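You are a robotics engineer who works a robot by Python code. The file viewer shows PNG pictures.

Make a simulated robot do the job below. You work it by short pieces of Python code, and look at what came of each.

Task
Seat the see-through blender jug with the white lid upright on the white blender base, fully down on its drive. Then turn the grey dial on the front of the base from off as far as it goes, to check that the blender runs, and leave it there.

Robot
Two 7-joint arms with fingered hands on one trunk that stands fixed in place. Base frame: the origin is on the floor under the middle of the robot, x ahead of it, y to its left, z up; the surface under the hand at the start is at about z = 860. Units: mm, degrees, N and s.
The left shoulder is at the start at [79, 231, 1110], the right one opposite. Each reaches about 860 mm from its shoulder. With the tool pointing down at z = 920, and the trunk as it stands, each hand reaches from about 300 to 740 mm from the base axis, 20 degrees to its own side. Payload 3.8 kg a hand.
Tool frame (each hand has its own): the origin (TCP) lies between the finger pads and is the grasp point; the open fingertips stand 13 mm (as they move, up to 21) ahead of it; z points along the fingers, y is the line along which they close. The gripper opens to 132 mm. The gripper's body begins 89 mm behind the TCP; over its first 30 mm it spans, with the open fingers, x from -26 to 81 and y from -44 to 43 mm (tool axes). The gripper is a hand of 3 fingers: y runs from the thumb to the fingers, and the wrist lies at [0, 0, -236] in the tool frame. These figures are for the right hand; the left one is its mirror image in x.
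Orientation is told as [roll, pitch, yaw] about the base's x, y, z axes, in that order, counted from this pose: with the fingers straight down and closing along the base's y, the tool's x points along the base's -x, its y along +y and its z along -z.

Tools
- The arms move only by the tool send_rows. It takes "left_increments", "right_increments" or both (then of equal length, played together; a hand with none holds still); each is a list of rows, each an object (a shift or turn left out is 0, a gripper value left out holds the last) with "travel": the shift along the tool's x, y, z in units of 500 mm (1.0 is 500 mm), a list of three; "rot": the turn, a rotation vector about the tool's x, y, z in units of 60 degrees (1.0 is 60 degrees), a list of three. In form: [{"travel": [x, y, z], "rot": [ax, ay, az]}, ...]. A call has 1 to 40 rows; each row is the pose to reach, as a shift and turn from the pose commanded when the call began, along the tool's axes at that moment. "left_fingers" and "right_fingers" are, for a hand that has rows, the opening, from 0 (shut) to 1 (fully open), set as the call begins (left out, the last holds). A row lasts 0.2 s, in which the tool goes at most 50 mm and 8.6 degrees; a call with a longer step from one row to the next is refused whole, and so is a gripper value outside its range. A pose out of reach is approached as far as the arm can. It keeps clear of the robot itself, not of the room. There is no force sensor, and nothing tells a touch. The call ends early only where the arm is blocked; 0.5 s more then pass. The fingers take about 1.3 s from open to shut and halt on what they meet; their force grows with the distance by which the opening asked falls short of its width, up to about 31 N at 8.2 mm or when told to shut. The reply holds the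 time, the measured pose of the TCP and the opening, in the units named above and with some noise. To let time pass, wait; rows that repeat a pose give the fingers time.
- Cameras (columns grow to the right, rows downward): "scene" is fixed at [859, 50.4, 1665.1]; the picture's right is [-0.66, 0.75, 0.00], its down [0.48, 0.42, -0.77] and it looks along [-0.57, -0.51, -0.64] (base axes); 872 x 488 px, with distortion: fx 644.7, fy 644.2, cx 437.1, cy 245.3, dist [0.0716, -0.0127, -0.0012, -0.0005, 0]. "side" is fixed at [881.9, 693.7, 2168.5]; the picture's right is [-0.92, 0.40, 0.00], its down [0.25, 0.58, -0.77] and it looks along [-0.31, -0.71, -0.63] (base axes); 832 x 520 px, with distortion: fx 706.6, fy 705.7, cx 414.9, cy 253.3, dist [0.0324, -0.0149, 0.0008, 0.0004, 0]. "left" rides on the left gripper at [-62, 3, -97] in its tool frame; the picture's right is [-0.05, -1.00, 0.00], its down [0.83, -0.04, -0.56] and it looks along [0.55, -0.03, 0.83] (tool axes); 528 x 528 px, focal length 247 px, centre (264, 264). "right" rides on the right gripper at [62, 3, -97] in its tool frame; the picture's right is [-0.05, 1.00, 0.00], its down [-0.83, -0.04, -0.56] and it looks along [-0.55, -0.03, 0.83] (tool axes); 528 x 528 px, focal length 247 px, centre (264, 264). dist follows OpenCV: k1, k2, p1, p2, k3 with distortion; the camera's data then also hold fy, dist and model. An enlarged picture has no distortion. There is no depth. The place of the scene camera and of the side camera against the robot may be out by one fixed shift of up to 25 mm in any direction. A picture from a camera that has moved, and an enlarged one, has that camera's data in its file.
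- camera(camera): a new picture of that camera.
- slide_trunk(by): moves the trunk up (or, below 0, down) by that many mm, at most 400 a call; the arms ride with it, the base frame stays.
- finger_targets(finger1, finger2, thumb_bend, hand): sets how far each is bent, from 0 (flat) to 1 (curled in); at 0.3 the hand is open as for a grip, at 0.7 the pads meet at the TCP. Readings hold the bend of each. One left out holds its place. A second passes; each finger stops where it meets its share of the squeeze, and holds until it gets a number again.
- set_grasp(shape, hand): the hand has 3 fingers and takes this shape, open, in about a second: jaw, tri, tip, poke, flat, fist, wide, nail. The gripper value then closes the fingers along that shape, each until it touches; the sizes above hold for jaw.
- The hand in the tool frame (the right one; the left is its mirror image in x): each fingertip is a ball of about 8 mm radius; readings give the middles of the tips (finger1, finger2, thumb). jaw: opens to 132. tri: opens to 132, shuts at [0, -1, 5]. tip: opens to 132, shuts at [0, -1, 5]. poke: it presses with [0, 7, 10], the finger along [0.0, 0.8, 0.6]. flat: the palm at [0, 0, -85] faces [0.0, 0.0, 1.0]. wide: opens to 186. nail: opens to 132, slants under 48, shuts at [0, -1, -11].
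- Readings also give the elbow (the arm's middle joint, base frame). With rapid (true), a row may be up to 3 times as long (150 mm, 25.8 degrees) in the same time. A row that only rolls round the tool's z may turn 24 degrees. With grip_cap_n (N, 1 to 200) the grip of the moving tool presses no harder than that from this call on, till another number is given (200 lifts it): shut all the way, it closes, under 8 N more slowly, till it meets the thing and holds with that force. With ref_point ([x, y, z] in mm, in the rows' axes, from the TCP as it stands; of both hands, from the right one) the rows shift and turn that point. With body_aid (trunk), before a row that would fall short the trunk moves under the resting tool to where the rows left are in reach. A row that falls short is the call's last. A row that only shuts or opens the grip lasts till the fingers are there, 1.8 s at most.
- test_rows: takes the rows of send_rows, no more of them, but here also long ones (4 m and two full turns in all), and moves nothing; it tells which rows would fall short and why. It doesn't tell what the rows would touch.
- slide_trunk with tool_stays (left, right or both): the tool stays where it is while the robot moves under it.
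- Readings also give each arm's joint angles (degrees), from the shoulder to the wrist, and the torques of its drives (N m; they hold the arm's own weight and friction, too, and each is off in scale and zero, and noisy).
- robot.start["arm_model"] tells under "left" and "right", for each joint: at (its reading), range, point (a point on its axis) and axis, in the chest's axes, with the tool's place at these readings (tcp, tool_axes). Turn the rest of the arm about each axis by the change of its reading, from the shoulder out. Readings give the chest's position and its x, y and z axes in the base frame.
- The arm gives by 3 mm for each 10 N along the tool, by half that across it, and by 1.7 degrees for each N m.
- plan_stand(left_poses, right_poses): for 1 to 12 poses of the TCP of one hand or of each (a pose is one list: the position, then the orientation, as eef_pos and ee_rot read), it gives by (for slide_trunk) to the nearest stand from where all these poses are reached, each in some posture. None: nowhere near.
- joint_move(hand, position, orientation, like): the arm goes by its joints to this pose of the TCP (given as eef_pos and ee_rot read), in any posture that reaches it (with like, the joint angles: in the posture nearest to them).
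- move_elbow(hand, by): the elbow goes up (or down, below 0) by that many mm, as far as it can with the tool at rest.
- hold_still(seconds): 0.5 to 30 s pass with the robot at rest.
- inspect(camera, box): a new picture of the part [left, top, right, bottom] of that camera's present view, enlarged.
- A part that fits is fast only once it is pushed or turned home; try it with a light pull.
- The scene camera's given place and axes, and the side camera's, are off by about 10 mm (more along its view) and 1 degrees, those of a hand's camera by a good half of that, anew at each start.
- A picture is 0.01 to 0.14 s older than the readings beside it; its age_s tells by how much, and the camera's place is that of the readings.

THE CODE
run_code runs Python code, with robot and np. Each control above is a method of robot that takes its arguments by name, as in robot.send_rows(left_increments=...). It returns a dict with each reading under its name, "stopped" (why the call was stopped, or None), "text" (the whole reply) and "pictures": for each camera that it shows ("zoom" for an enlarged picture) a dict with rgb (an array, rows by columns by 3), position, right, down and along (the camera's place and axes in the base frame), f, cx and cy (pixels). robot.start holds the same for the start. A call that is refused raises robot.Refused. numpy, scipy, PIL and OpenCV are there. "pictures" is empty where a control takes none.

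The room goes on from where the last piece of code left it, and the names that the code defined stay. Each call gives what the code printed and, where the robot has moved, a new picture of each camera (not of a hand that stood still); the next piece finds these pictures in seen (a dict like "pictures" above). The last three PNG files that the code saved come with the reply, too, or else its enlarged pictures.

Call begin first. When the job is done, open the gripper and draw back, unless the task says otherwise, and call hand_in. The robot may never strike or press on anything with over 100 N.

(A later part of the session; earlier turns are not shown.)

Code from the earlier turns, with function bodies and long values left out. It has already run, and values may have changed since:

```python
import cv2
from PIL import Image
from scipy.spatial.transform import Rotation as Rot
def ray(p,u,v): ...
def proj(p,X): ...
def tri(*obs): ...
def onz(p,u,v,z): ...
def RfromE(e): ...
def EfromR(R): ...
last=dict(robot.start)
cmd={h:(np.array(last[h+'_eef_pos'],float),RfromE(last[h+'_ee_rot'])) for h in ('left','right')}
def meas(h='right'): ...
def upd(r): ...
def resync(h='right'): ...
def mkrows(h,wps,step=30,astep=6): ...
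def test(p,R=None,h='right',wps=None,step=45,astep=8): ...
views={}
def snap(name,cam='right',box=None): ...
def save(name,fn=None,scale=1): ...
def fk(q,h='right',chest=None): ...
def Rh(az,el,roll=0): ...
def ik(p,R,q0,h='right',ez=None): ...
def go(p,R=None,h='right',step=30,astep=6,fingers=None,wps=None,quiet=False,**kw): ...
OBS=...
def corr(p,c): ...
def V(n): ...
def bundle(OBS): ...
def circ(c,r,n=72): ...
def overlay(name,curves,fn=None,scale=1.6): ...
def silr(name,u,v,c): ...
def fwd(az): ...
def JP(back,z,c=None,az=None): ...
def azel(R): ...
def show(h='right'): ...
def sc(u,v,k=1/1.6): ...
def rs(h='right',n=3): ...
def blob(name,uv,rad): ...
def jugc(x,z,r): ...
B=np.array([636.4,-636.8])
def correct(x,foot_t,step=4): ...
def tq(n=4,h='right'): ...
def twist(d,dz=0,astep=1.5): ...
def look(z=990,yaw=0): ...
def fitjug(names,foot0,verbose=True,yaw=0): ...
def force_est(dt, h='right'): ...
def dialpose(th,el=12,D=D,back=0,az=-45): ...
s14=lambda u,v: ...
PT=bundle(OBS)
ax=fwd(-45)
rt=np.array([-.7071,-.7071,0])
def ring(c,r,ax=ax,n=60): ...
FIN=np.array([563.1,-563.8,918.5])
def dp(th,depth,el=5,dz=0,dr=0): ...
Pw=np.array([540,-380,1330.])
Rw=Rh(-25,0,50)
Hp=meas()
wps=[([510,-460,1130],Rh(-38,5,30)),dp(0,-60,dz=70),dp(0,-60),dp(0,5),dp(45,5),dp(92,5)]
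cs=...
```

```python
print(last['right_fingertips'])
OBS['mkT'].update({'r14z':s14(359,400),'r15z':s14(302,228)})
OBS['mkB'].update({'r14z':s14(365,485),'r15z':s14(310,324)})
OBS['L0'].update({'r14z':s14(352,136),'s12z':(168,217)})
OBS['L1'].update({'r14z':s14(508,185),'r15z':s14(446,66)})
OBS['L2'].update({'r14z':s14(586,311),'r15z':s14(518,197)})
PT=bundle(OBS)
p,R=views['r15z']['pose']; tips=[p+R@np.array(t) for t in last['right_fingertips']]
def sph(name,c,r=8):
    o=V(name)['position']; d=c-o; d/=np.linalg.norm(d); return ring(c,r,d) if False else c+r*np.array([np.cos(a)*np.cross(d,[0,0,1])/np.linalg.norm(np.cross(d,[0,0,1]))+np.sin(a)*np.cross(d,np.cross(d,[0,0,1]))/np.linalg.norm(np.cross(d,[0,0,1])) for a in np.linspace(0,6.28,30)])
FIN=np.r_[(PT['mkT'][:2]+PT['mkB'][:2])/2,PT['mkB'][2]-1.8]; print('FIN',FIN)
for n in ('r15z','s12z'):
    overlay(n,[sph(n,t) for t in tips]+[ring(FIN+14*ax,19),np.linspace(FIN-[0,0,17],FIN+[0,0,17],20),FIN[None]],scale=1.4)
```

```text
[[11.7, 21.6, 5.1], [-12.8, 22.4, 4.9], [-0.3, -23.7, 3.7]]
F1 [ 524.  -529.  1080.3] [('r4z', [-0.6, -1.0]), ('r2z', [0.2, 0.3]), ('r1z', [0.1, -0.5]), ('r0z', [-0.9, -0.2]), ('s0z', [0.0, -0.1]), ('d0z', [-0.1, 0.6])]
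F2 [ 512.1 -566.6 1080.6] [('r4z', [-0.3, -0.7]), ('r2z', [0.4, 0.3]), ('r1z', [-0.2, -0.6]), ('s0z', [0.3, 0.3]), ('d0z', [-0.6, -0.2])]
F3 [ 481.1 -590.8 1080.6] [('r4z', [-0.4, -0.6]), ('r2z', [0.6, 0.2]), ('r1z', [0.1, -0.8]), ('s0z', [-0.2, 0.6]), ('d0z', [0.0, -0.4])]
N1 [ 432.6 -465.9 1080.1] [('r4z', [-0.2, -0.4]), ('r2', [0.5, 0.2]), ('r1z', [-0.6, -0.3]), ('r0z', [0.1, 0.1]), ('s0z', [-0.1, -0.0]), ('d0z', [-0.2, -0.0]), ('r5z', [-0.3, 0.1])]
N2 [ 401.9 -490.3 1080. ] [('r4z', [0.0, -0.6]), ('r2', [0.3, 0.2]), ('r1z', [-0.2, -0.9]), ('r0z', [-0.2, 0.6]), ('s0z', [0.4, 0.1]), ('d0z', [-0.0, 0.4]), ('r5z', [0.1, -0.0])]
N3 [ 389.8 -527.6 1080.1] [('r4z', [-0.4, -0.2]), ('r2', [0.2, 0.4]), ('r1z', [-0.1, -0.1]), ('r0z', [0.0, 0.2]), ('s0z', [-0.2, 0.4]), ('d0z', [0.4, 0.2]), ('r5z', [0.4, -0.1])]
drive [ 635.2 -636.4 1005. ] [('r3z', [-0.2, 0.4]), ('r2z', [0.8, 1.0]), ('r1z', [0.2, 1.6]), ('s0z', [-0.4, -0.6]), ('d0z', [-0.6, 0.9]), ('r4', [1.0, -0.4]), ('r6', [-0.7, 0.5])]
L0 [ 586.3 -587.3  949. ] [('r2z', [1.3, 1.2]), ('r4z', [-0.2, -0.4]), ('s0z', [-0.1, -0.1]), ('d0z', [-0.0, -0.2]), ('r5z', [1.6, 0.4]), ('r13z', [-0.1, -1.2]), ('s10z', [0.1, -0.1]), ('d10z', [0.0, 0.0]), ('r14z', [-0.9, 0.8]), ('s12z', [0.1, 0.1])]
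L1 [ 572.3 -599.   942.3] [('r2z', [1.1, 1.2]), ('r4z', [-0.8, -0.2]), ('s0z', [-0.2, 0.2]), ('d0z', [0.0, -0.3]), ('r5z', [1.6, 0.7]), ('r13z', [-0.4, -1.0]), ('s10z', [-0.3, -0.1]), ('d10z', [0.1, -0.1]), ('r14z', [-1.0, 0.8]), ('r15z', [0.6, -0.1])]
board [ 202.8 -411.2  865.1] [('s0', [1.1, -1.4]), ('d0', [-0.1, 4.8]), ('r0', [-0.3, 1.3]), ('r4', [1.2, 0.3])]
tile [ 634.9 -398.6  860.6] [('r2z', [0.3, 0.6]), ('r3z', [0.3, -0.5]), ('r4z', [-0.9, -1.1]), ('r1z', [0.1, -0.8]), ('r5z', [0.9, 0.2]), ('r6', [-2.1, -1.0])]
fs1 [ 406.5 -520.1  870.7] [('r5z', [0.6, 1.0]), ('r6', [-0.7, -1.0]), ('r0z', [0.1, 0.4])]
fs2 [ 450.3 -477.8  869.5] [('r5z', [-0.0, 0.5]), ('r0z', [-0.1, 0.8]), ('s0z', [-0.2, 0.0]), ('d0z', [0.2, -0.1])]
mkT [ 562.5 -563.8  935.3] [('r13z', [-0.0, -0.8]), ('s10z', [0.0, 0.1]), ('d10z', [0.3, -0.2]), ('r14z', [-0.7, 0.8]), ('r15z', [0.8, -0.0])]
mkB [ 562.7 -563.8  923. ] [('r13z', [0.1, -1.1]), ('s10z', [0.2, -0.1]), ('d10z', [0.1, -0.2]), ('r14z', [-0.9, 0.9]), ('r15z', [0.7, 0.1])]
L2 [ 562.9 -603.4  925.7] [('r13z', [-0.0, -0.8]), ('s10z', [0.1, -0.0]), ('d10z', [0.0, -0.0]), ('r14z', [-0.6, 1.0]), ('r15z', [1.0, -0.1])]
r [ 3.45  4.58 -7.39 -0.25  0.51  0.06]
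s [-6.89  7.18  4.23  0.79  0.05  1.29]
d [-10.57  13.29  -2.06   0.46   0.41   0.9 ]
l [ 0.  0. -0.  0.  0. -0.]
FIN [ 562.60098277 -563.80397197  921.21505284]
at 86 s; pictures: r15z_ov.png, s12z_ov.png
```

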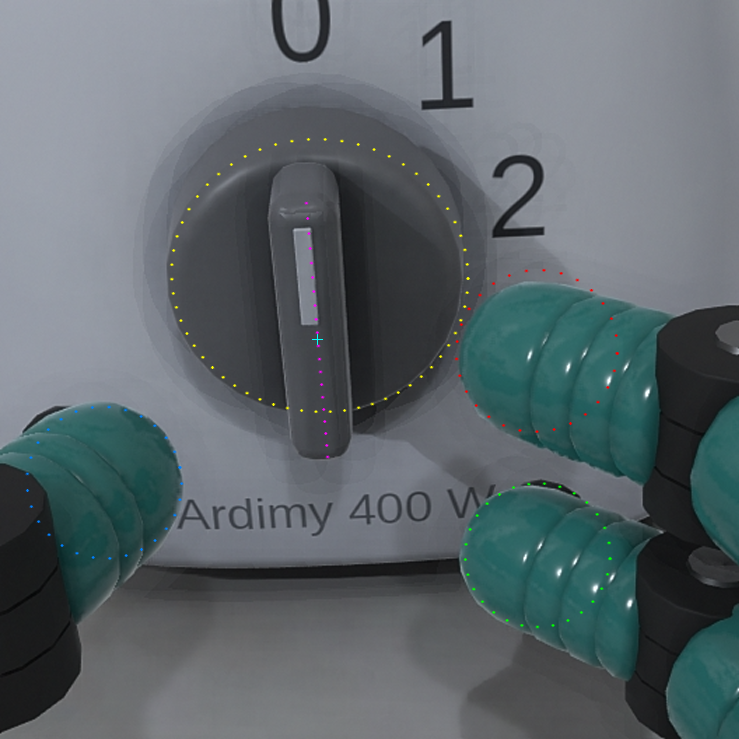

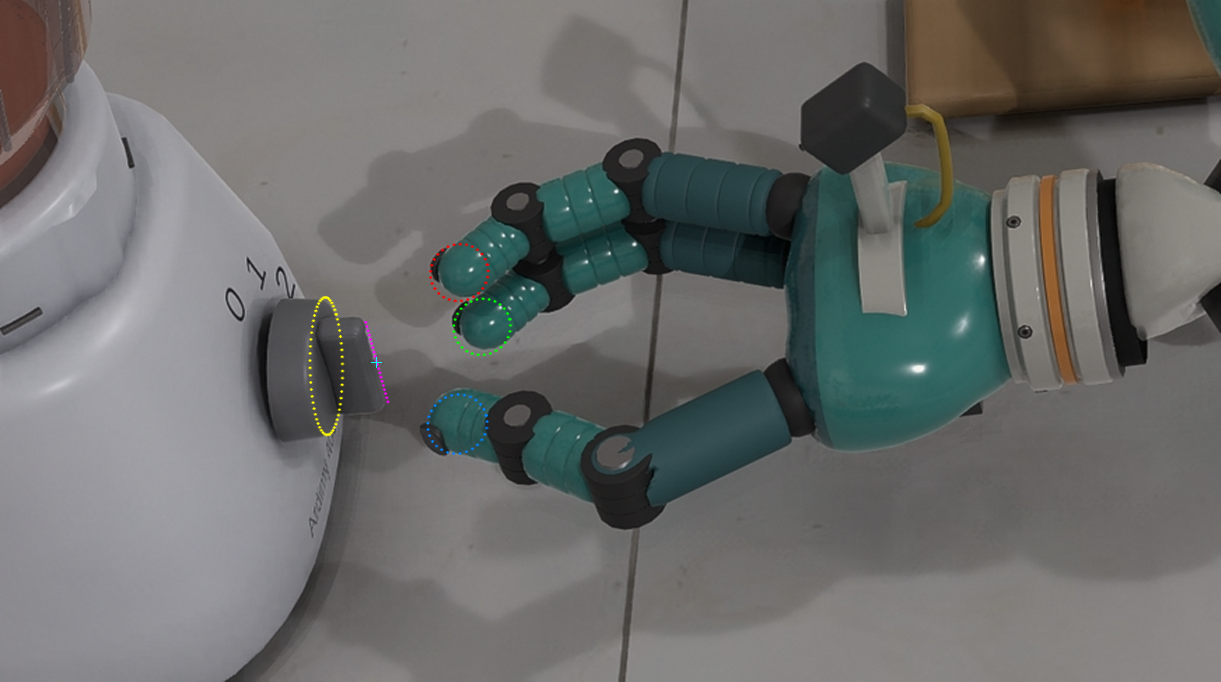

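```python
FIN=np.array([562.9,-563.5,920.8])
def dp(th,depth,el=5,dz=0,dr=0):
    R=Rh(-45,el,th); return FIN+ax*depth+[0,0,dz]+rt*dr-5*R[:,2],R
def err(target):
    t,p=tq(3); d=p-target; return np.array([d@ax,d@rt,d[2]]).round(1),t,p
def servo(target,R,gain=1.0,step=3,**kw):
    e,t,p=err(target); go(cmd['right'][0]+gain*(target-p),R,step=step,quiet=True,**kw); e,t,p=err(target); print('err along/right/up',e,azel(meas()[1]),'tq',t.round(2)); return t
servo(*dp(0,-8),step=5)
t2=servo(*dp(0,1))
t=servo(*dp(0,4.5)); print(force_est(t-t2))
snap('r16z',box=[180,160,340,320]); save('r16z'); snap('s13z','scene',[215,320,345,410]); save('s13z')
```

```text
err along/right/up [-1.1 -1.2  1.3] [-44.8   5.2   0.1] tq [10.24 10.03  5.42  0.25 -0.71 -0.54  0.02]
err along/right/up [-0.  -0.6 -1.8] [-44.8   5.2   0.1] tq [10.11  9.53  5.32 -0.21 -0.76 -0.54  0.04]
err along/right/up [-0.2  1.6  1. ] [-44.8   5.3   0.1] tq [ 1.10e+01  9.51e+00  5.53e+00 -4.20e-01 -6.60e-01 -5.60e-01 -1.00e-02]
[ 0.8 -0.6 -0. ]
at 89 s; pictures: scene, right, side, r16z.png, s13z.png
```

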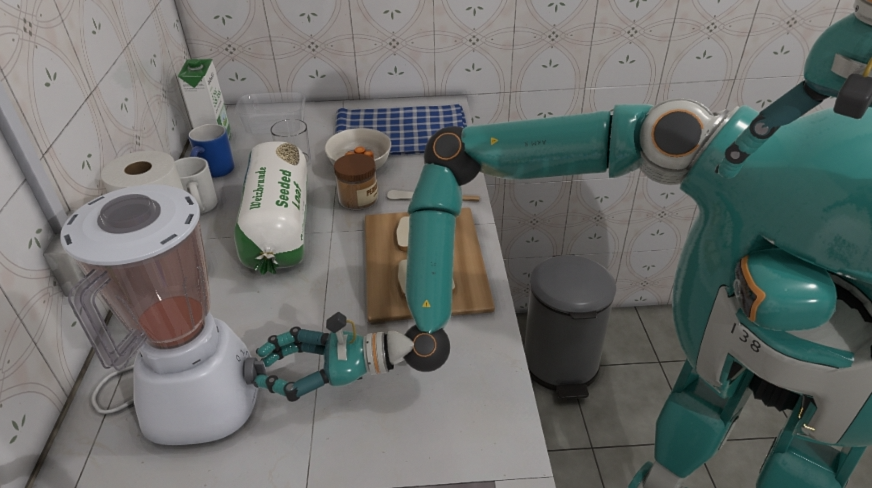

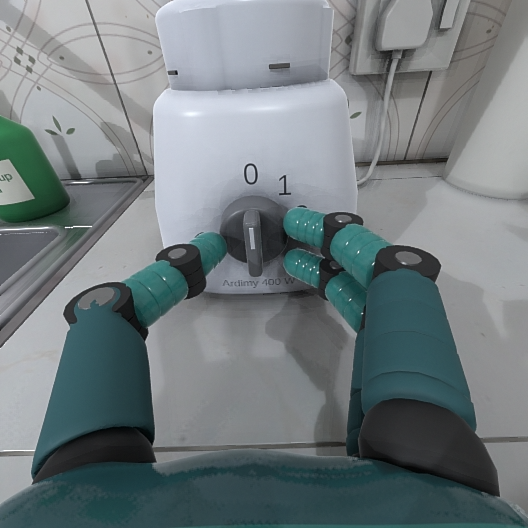

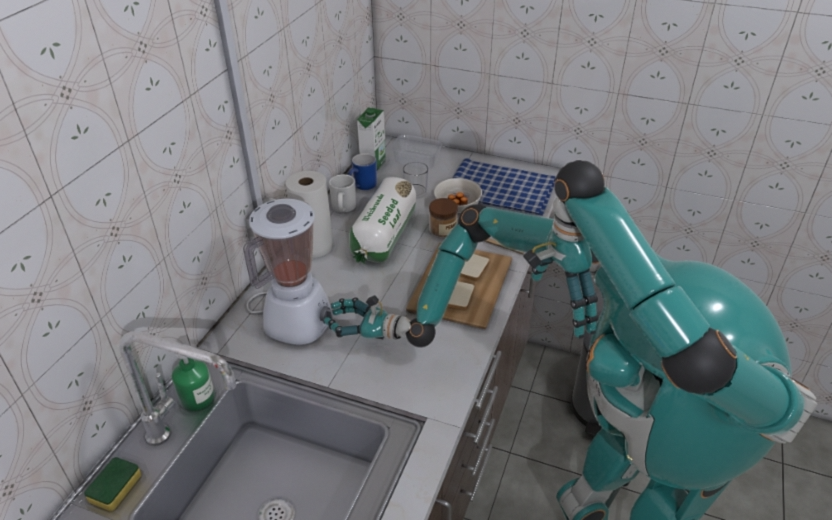

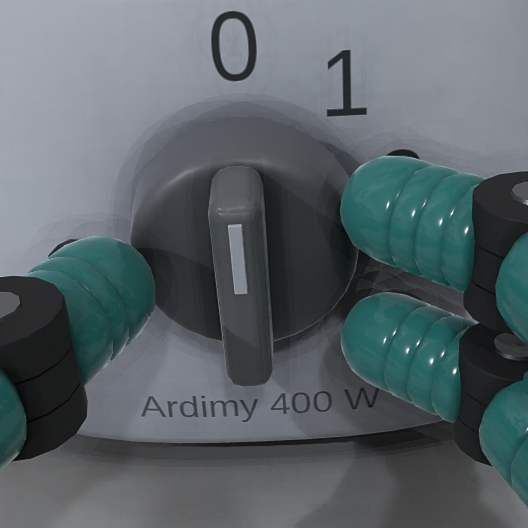

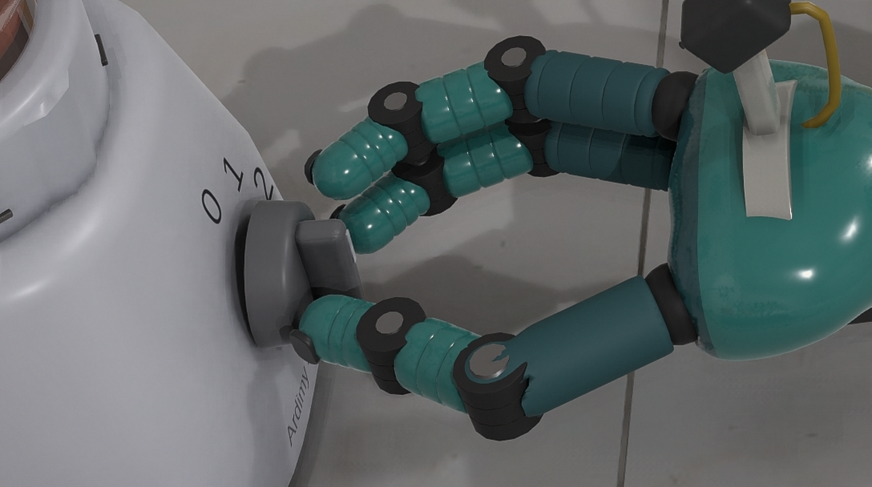

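```python
go(cmd['right'][0]+1.0*ax-0.7*rt+[0,0,-0.4],quiet=True)
go(cmd['right'][0],fingers=0.0,grip_cap_n=20)
upd(robot.hold_still(seconds=0.8)); show(); print(last['right_fingertips'])
e,t,p=err(dp(0,5.3)[0]); print(e,force_est(t-t2),t.round(2))
snap('r17z',box=[180,160,340,320]); save('r17z'); snap('s14z','scene',[215,320,345,410]); save('s14z')
```

```text
right pos [561.6, -564.1, 919.4] az/el/roll [-45.    5.1   0. ] open 13.0 | cmd [ 563.6 -563.1  920.8] [-45.   5.   0.] | stopped None
   q [56.7, 74.5, -82.2, 94.6, -12.2, -80.2, -143.5] tq [11.36, 9.55, 5.86, -0.68, -0.86, -0.39, 0.04] elbow [190.9, -516.8, 1124.7] t 90.4
right pos [562.1, -564.6, 920.1] az/el/roll [-45.3   4.8  -0.2] open 11.8 | cmd [ 563.6 -563.1  920.8] [-45.   5.   0.] | stopped None
   q [56.7, 74.2, -82.2, 94.3, -12.3, -80.9, -143.6] tq [11.84, 9.09, 5.91, 0.46, -1.04, -0.09, 0.02] elbow [192.7, -516.7, 1124.2] t 91.5
[[12.0, 15.5, 5.3], [-12.1, 7.7, 4.6], [0.5, -11.8, 1.7]]
[-0.1  1.3 -1.1] [2.5 1.  0.2] [11.84  9.09  5.91  0.46 -1.04 -0.09  0.02]
at 92 s; pictures: scene, right, side, r17z.png, s14z.png
```

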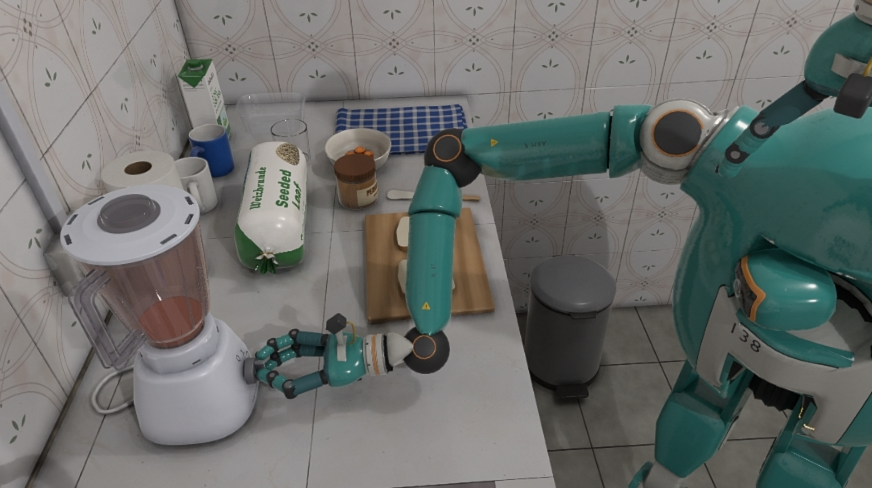

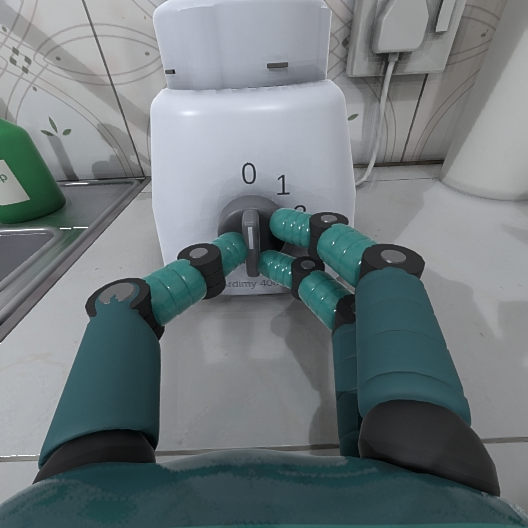

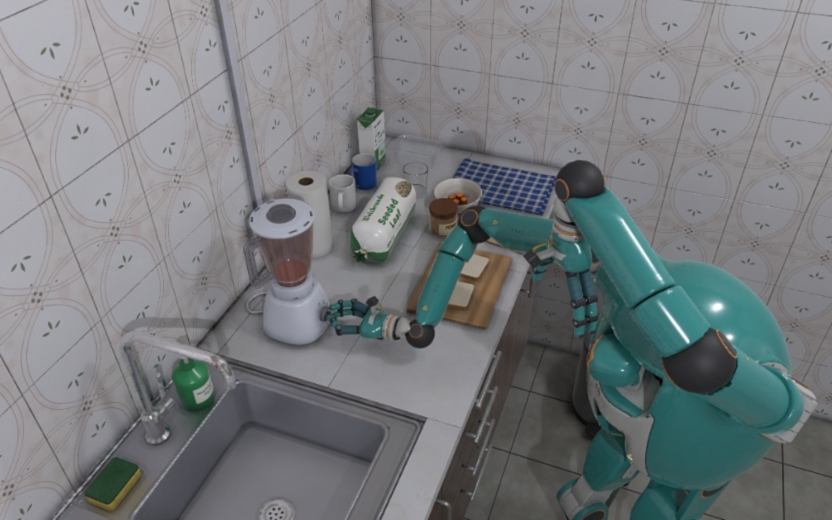

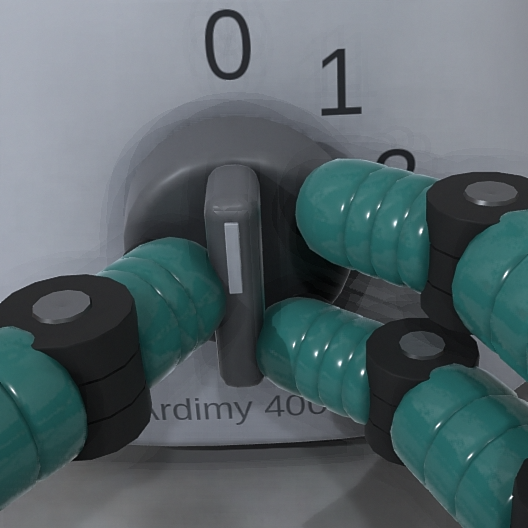

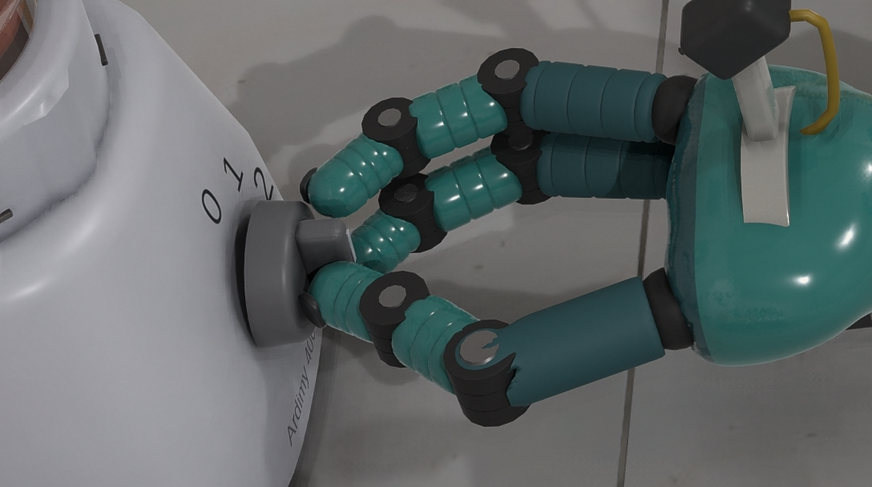

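```python
piv_t=np.array([0.8,-2.0,5.0]); Pc,Rc0=cmd['right']; PIV=Pc+Rc0@piv_t; TH=0
def turn(th):
    global TH
    wps=[]
    for a in np.linspace(TH,th,int(max(1,np.ceil(abs(th-TH)/3)))+1)[1:]:
        R=Rc0@Rot.from_euler('z',a,degrees=True).as_matrix(); wps.append((PIV-R@piv_t,R))
    go(None,wps=wps,quiet=True); TH=th
    t,p=tq(3); print('th',th,'pos',p.round(1),azel(meas()[1]),'F',force_est(t-t2),'tq7',t[6].round(2),'tips',last['right_fingertips'],last['right_elbow'])
for th in (15,30,45): turn(th)
snap('r18z',box=[170,150,350,330]); save('r18z'); snap('s15z','scene',[215,320,345,410]); save('s15z')
```

```text
th 15 pos [ 563.2 -563.6  919.4] [-45.3   4.8  14.6] F [0.3 0.5 1.2] tq7 0.07 tips [[12.4, 9.6, 3.2], [-12.7, 6.7, 5.0], [0.2, -9.9, 1.8]] [188.1, -516.6, 1119.4]
th 30 pos [ 563.2 -563.6  919.1] [-45.1   4.7  29.8] F [2.6 1.4 0.7] tq7 0.01 tips [[12.1, 11.1, 2.7], [-12.6, 8.2, 4.4], [0.3, -9.4, 1.5]] [178.9, -516.7, 1106.8]
th 45 pos [ 562.4 -563.7  919.8] [-45.5   5.1  44.7] F [3.4 2.2 0. ] tq7 0.05 tips [[12.6, 10.7, 3.7], [-12.6, 8.2, 4.4], [0.3, -9.4, 1.5]] [173.7, -515.2, 1103.1]
at 95 s; pictures: scene, right, side, r18z.png, s15z.png
```

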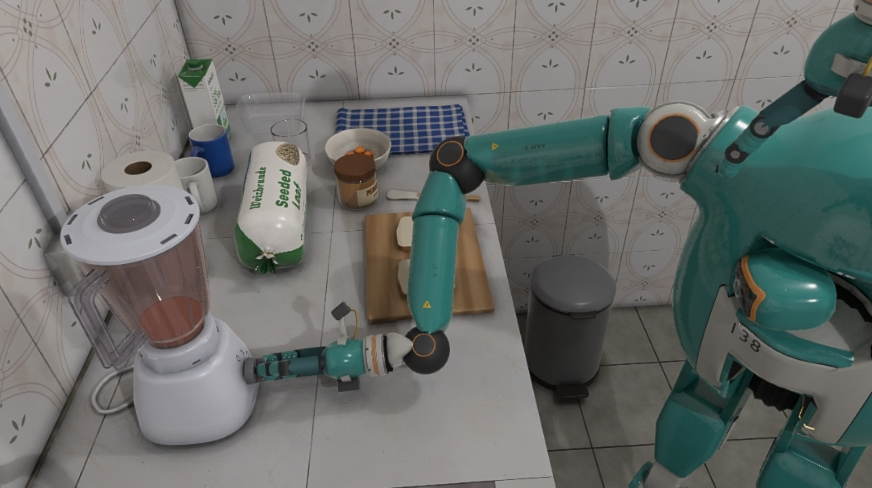

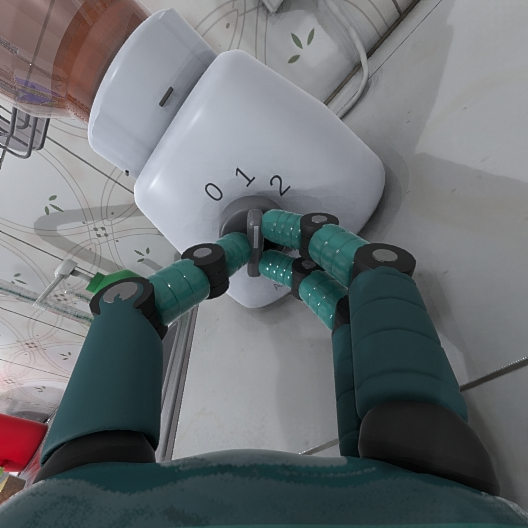

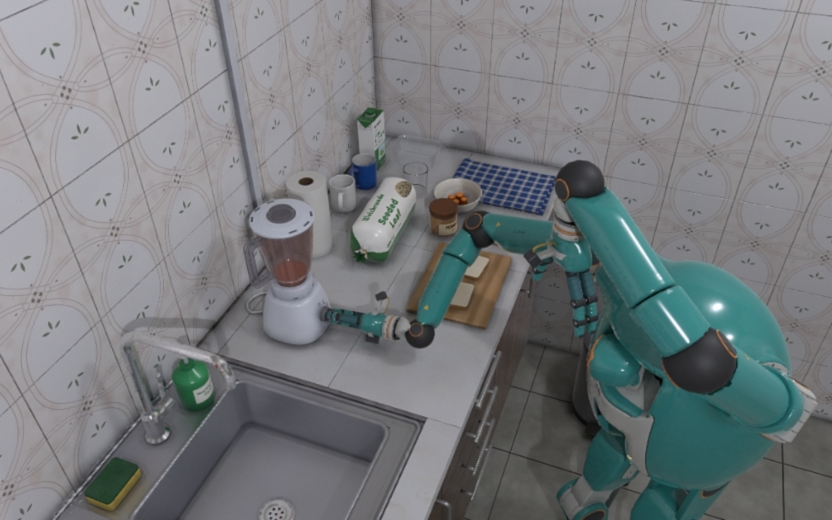

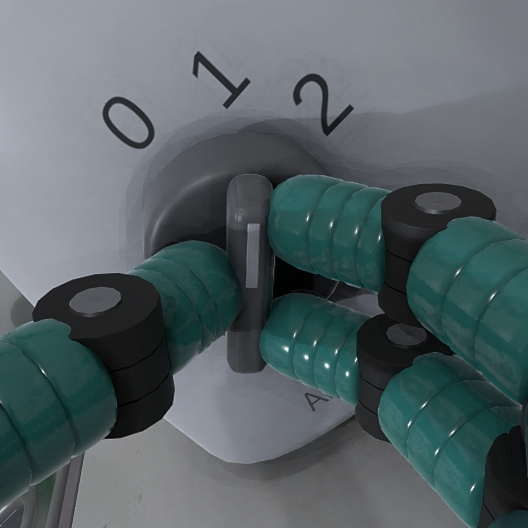

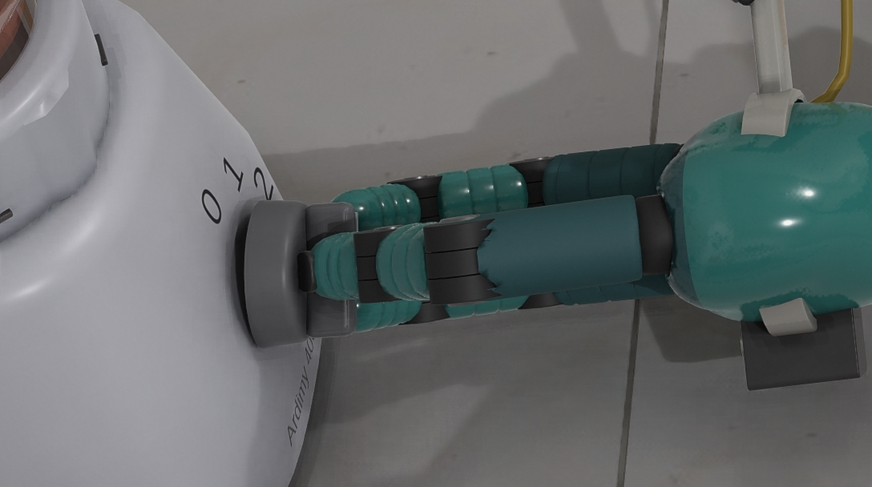

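```python
for th in (60,70,76,82,88):
    turn(th)
    if abs(tq(3)[0][6])>0.22: break
snap('r19z',box=[170,150,350,330]); save('r19z'); snap('s16z','scene',[215,320,345,410]); save('s16z')
```

```text
th 60 pos [ 562.4 -563.8  919.4] [-45.4   4.7  60. ] F [3.9 1.9 0.2] tq7 0.07 tips [[12.6, 10.7, 3.7], [-12.6, 8.2, 4.4], [0.3, -9.4, 1.5]] [172.0, -518.4, 1093.5]
th 70 pos [ 563.  -564.1  920.4] [-45.3   5.1  70. ] F [4.4 2.5 0.2] tq7 0.06 tips [[12.6, 10.7, 3.7], [-12.6, 8.2, 4.4], [0.3, -9.4, 1.5]] [166.8, -520.0, 1087.7]
th 76 pos [ 563.  -564.1  920.1] [-45.1   5.   75.9] F [3.9 2.3 1.6] tq7 0.13 tips [[11.7, 10.0, 4.3], [-12.6, 8.2, 4.4], [0.3, -9.4, 1.5]] [165.2, -520.5, 1083.6]
th 82 pos [ 562.5 -563.2  918.4] [-45.3   4.8  81.6] F [5.  3.7 1.8] tq7 0.15 tips [[12.2, 9.2, 2.7], [-12.4, 9.5, 5.1], [0.2, -10.0, 1.6]] [166.5, -517.7, 1085.5]
th 88 pos [ 563.3 -563.4  918.1] [-45.1   5.1  87.6] F [4.1 2.1 2.4] tq7 0.26 tips [[11.7, 7.4, 2.9], [-12.4, 9.5, 5.1], [-0.4, -11.1, 3.0]] [161.9, -518.5, 1080.3]
at 100 s; pictures: scene, right, side, r19z.png, s16z.png
```

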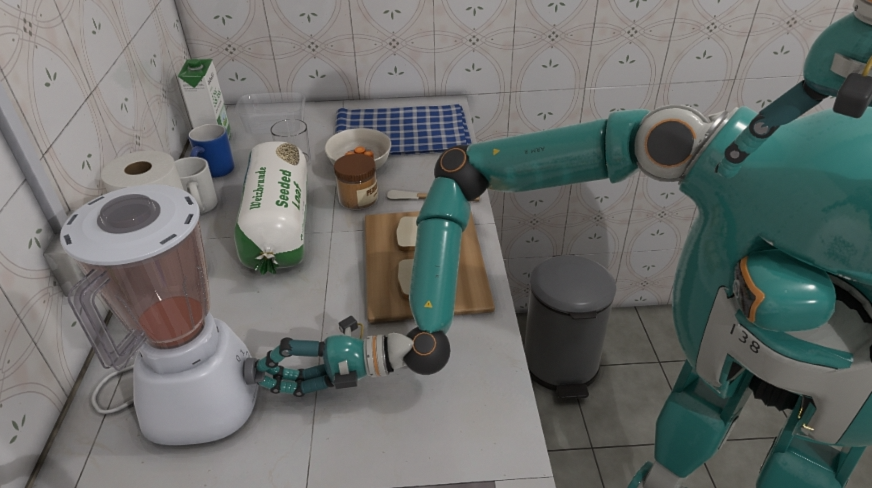

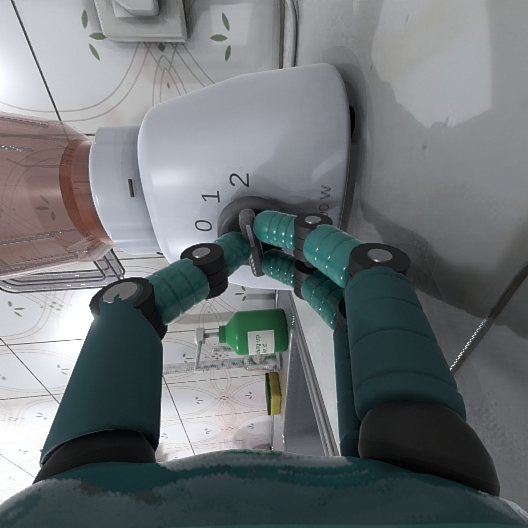

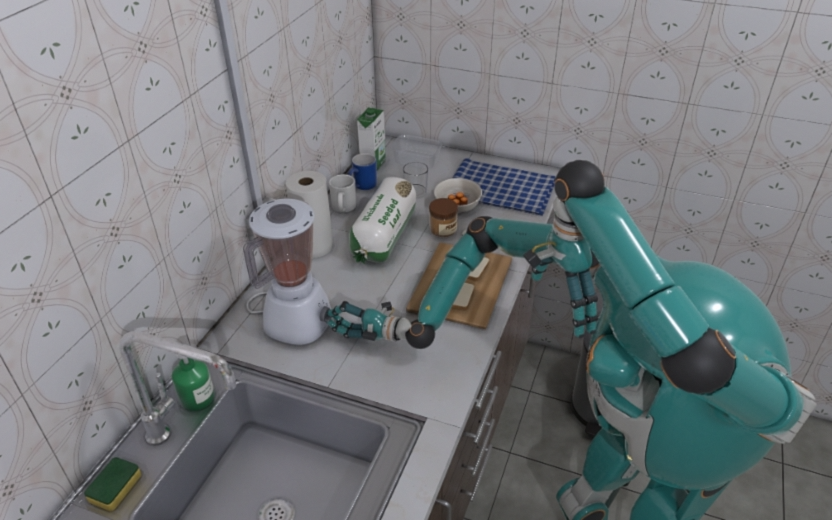

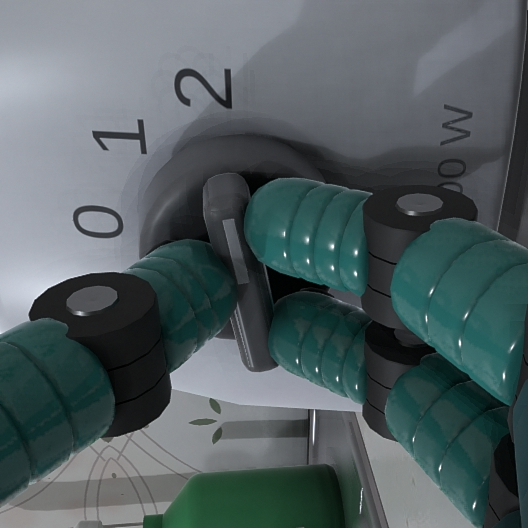

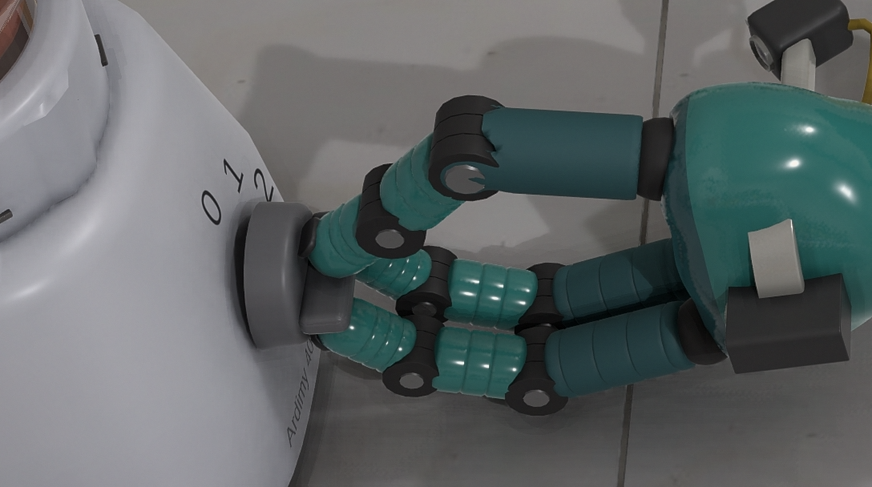

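```python
go(cmd['right'][0]-0.7*ax,fingers=0.19,grip_cap_n=200); upd(robot.hold_still(seconds=0.8)); show(); print(last['right_fingertips'])
go(cmd['right'][0]-35*ax+[0,0,3],step=6)
go(None,wps=[dp(88,-60,dz=40),dp(10,-70,dz=75)],step=15,astep=6)
snap('r20z',box=[200,190,320,310]); save('r20z'); snap('s17z','scene',[50,170,290,450]); save('s17z'); snap('s18z','scene',[215,340,290,395]); save('s18z')
```

```text
right pos [563.8, -561.2, 919.1] az/el/roll [-45.1   5.   87.9] open 27.0 | cmd [ 564.9 -560.6  919.6] [-45.   5.  88.] | stopped None
   q [41.8, 70.8, -59.3, 94.3, -18.8, -78.0, -66.5] tq [9.56, 11.44, 5.79, 0.84, -0.73, -0.41, 0.02] elbow [163.9, -518.7, 1081.7] t 101.4
right pos [563.6, -561.4, 919.1] az/el/roll [-45.1   5.   87.9] open 26.8 | cmd [ 564.9 -560.6  919.6] [-45.   5.  88.] | stopped None
   q [41.8, 70.8, -59.4, 94.3, -18.8, -78.0, -66.5] tq [9.77, 11.33, 5.95, 0.65, -0.76, -0.41, -0.01] elbow [163.9, -518.7, 1081.7] t 102.2
[[12.4, 19.8, 4.0], [-12.1, 21.3, 4.8], [-0.1, -22.0, 4.3]]
right pos [539.7, -537.1, 923.4] az/el/roll [-45.1   5.   87.9] open 26.8 | cmd [ 540.2 -535.8  922.6] [-45.   5.  88.] | stopped None
   q [39.8, 71.9, -59.2, 102.0, -19.3, -84.3, -67.2] tq [9.61, 10.38, 5.71, 0.84, -0.73, -0.36, 0.0] elbow [154.9, -520.6, 1081.5] t 103.9
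right pos [509.2, -511.9, 995.4] az/el/roll [-45.3   5.    9.9] open 26.8 | cmd [ 509.9 -510.5  996.2] [-45.   5.  10.] | stopped None
   q [54.5, 83.2, -72.7, 118.8, -9.0, -94.6, -143.0] tq [9.37, 9.02, 5.57, 0.21, -0.72, -0.38, 0.0] elbow [161.7, -535.4, 1159.5] t 107.9
at 108 s; pictures: scene, right, side, r20z.png, s17z.png, s18z.png
```

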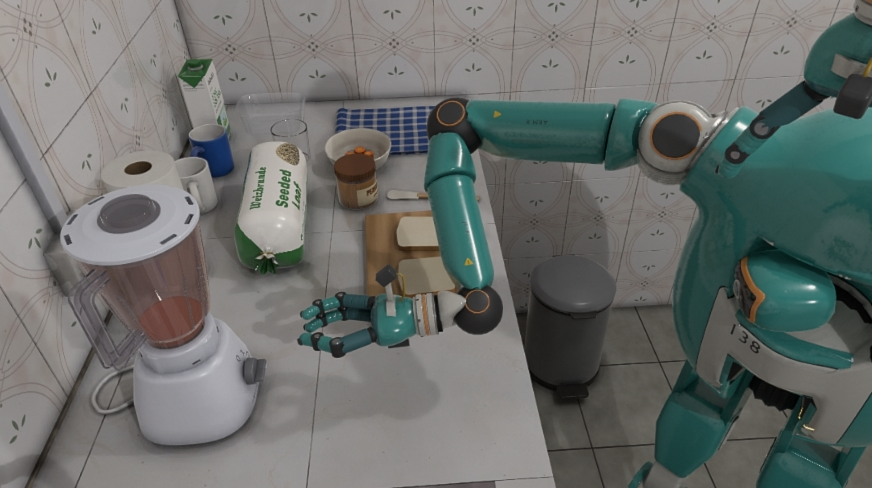

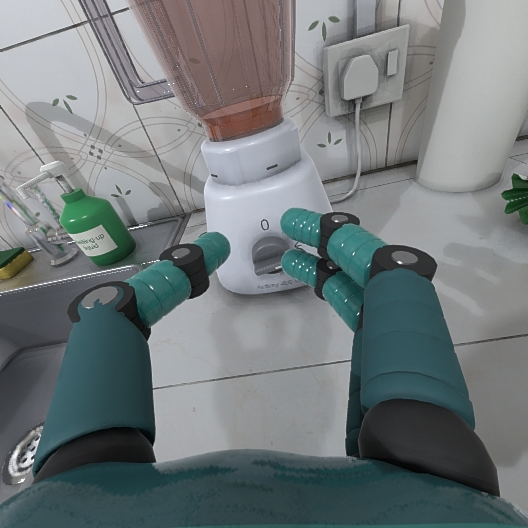

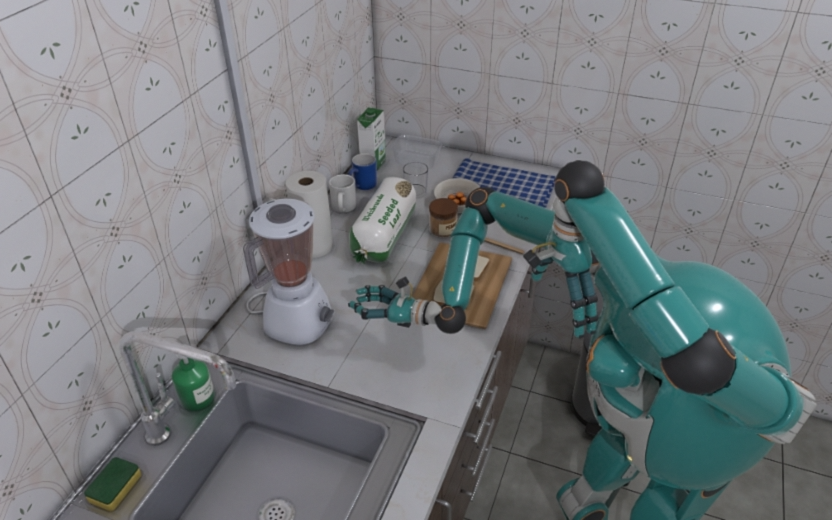

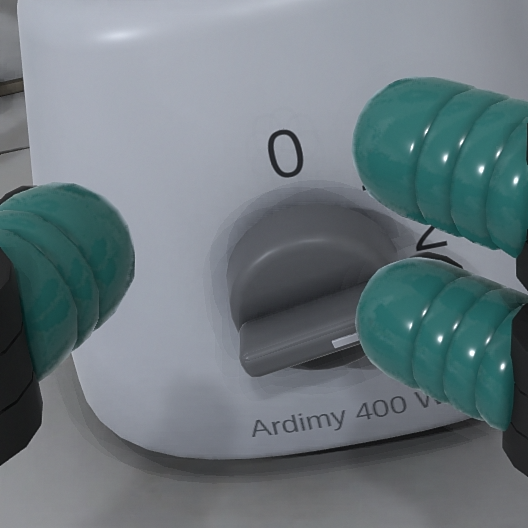

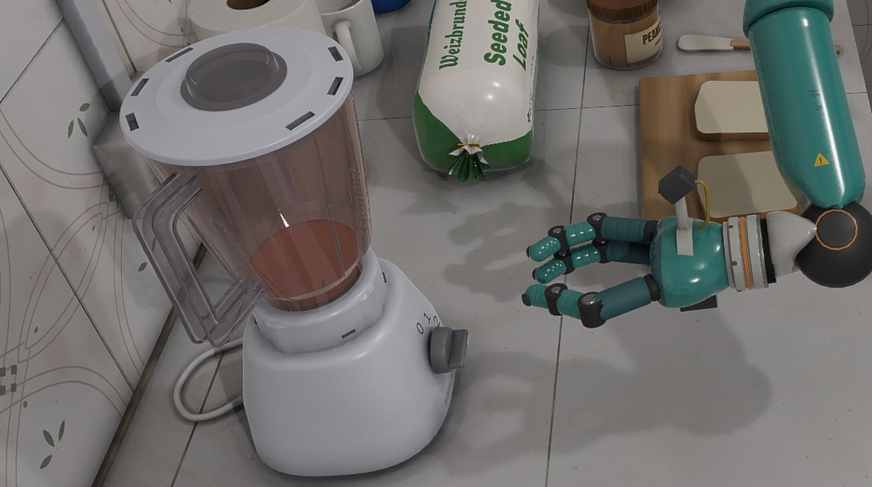

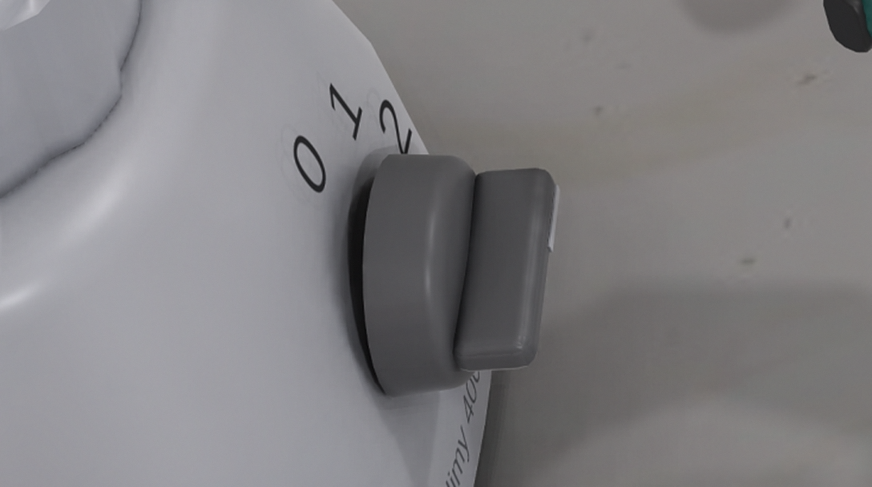

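```python
go(None,wps=[dp(0,-80,dz=75)],fingers=1.0); upd(robot.hold_still(seconds=1.5))
snap('r21z',box=[210,200,320,310]); save('r21z',scale=1.3)
snap('r22z',box=[180,20,420,200]); save('r22z',scale=1.5)
a=snap('s19z','scene',[125,280,225,360])['rgb']; upd(robot.hold_still(seconds=0.7)); b=snap('s20z','scene',[125,280,225,360])['rgb']
d=np.abs(cv2.GaussianBlur(a.astype(float),(0,0),2)-cv2.GaussianBlur(b.astype(float),(0,0),2)).mean(2)
print('diff',d.mean(),d.max())
Image.fromarray(np.vstack([a,b,np.repeat(np.clip(d*25,0,255).astype(np.uint8)[...,None],3,2)])).resize((654,1098)).save('diff.png')
```

```text
right pos [501.7, -504.5, 996.4] az/el/roll [-45.3   5.   -0.3] open 104.4 | cmd [ 502.8 -503.4  996.2] [-45.   5.   0.] | stopped None
   q [56.0, 83.2, -74.9, 120.5, -8.6, -96.6, -152.5] tq [9.18, 8.55, 5.53, 0.37, -0.77, -0.49, 0.05] elbow [163.8, -533.6, 1158.3] t 108.8
diff 0.20509835077536276 0.8525694227481182
at 111 s; pictures: scene, right, side, r21z.png, r22z.png, diff.png
```

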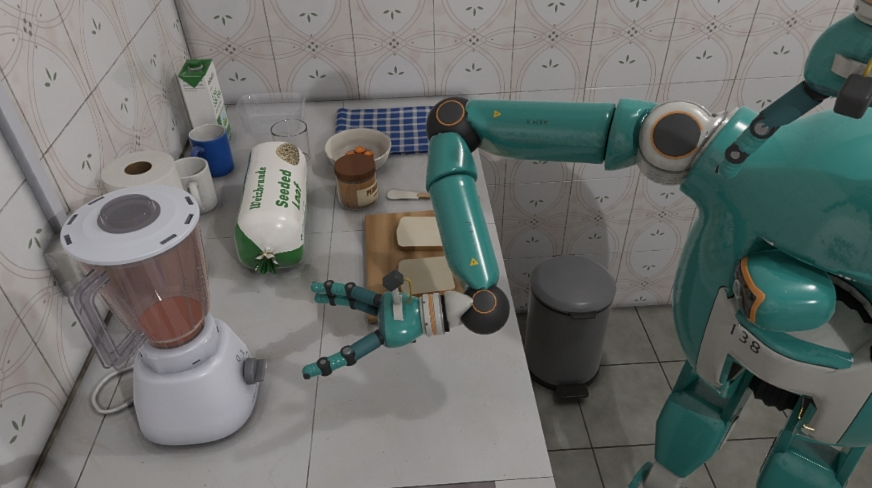

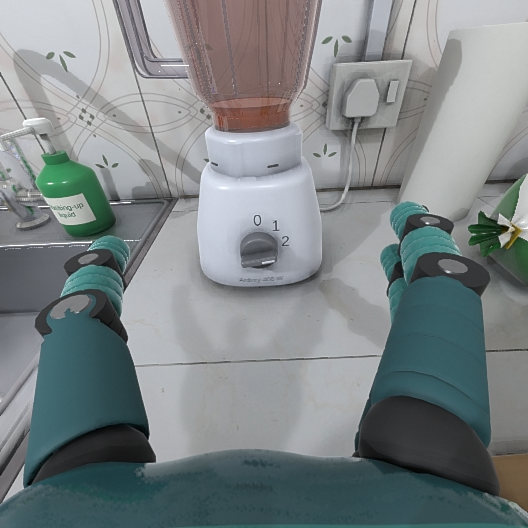

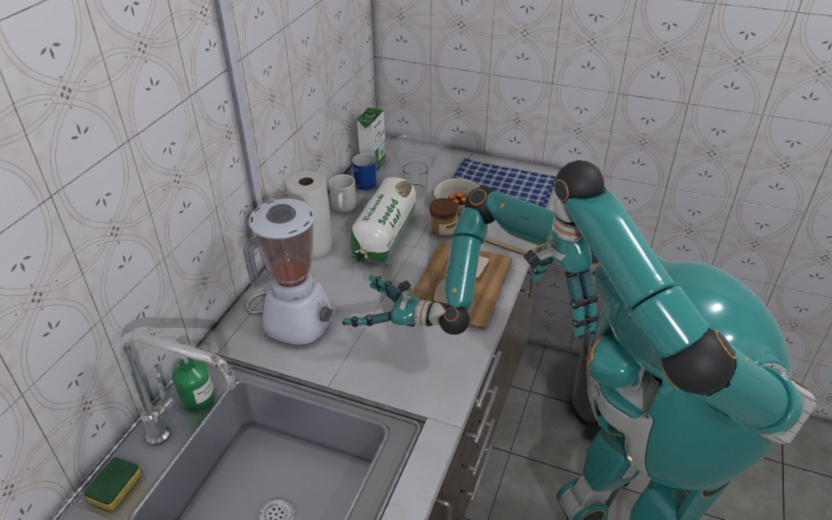

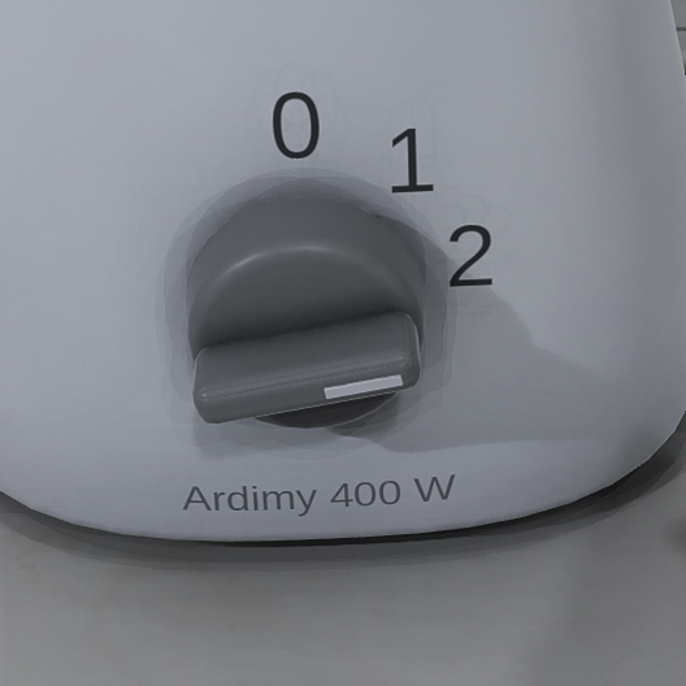

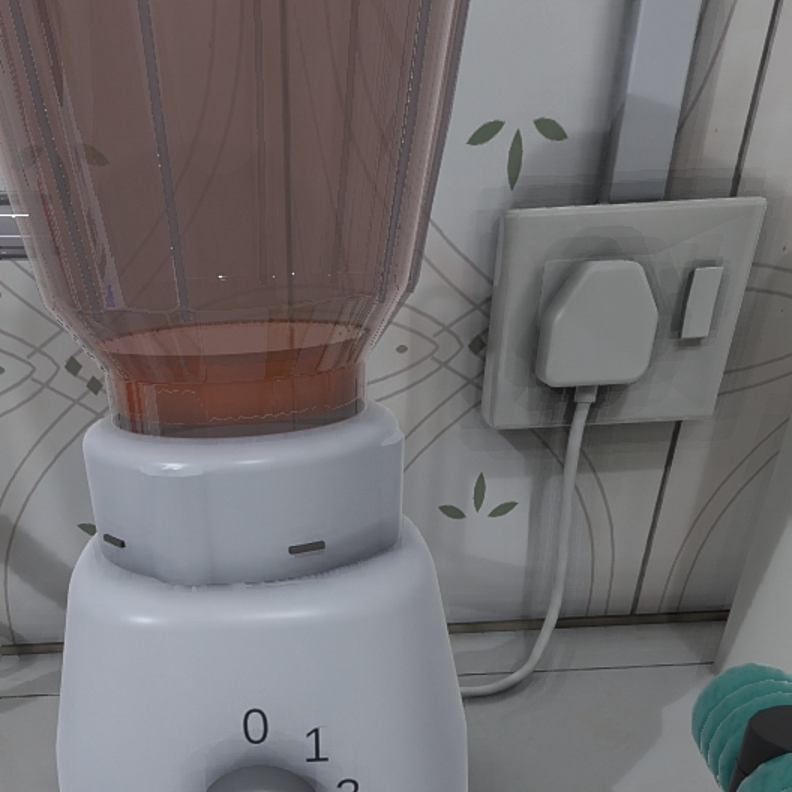

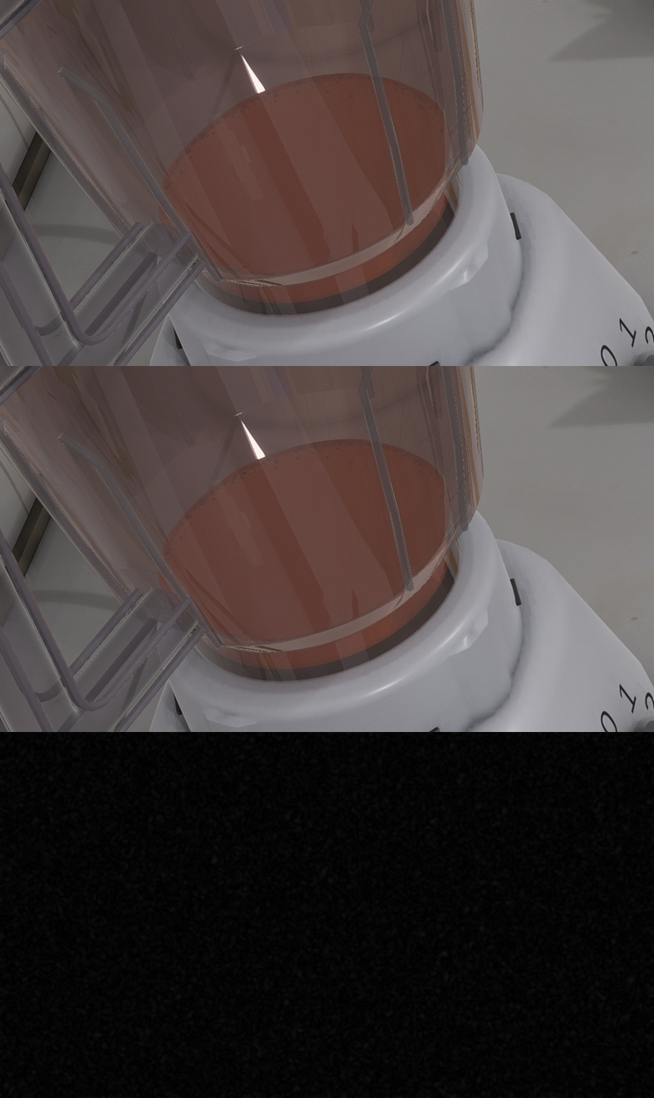

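```python
def onplane(name,u,v,P0):
    o,d=ray(V(name),*sc(u,v,1/1.3)); return o+d*((P0-o)@ax)/(d@ax)
a=onplane('r21z',325,393,FIN); b=onplane('r21z',402,381,FIN); d=b-a
print('dial angle',np.degrees(np.arctan2(d@rt,d[2])).round(1),'label 2 at',np.degrees(np.arctan2((PT['L2']-FIN)@rt,(PT['L2']-FIN)[2])).round(1))
wps=[([470,-450,1130],Rh(-35,8,25))]
test(None,wps=wps); go(None,wps=wps,step=20)
upd(robot.hold_still(seconds=3))
JM={k:PT[k]-np.r_[np.mean([PT[j][:2] for j in ['F1','F2','F3','N1','N2','N3']],0),861.] for k in ['F1','F2','F3','N1','N2','N3','fs2']}
snap('sA','scene',[40,130,270,400]); snap('dA','side',[230,170,350,330])
fitjug(['sA','dA'],[*B,986],yaw=-15); print('drive',PT['drive'].round(1))
e=snap('sE','scene')['rgb']
Image.fromarray(((e.astype(int)+views['s0']['rgb'])//2).astype(np.uint8)).save('blend.png')
snap('s21z','scene',[215,340,290,395]); save('s21z')
```

```text
dial angle 82.0 label 2 at 80.1
4 every row is in reach
right fingertips at the last pose, as now bent (base frame): [[430.0, -511.0, 1110.0], [434.0, -501.0, 1088.0], [516.0, -399.0, 1161.0]]
right pos [470.5, -450.8, 1129.7] az/el/roll [-35.3   8.1  24.7] open 131.9 | cmd [ 470. -450. 1130.] [-35.   8.  25.] | stopped None
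   q [62.2, 100.0, -59.9, 141.9, 9.4, -92.5, -139.0] tq [7.35, 7.96, 5.63, -0.85, -0.82, -0.14, 0.01] elbow [108.7, -545.2, 1242.0] t 113.4
['sA', 'dA'] foot [ 635.8 -637.4  984.3] rot [ -0.19   0.24 -15.09] n 14 [('sA', 'fs2'), ('dA', 'fs2')] rms px 0.39
drive [ 635.2 -636.4 1005. ]
at 116 s; pictures: scene, right, side, blend.png, s21z.png
```

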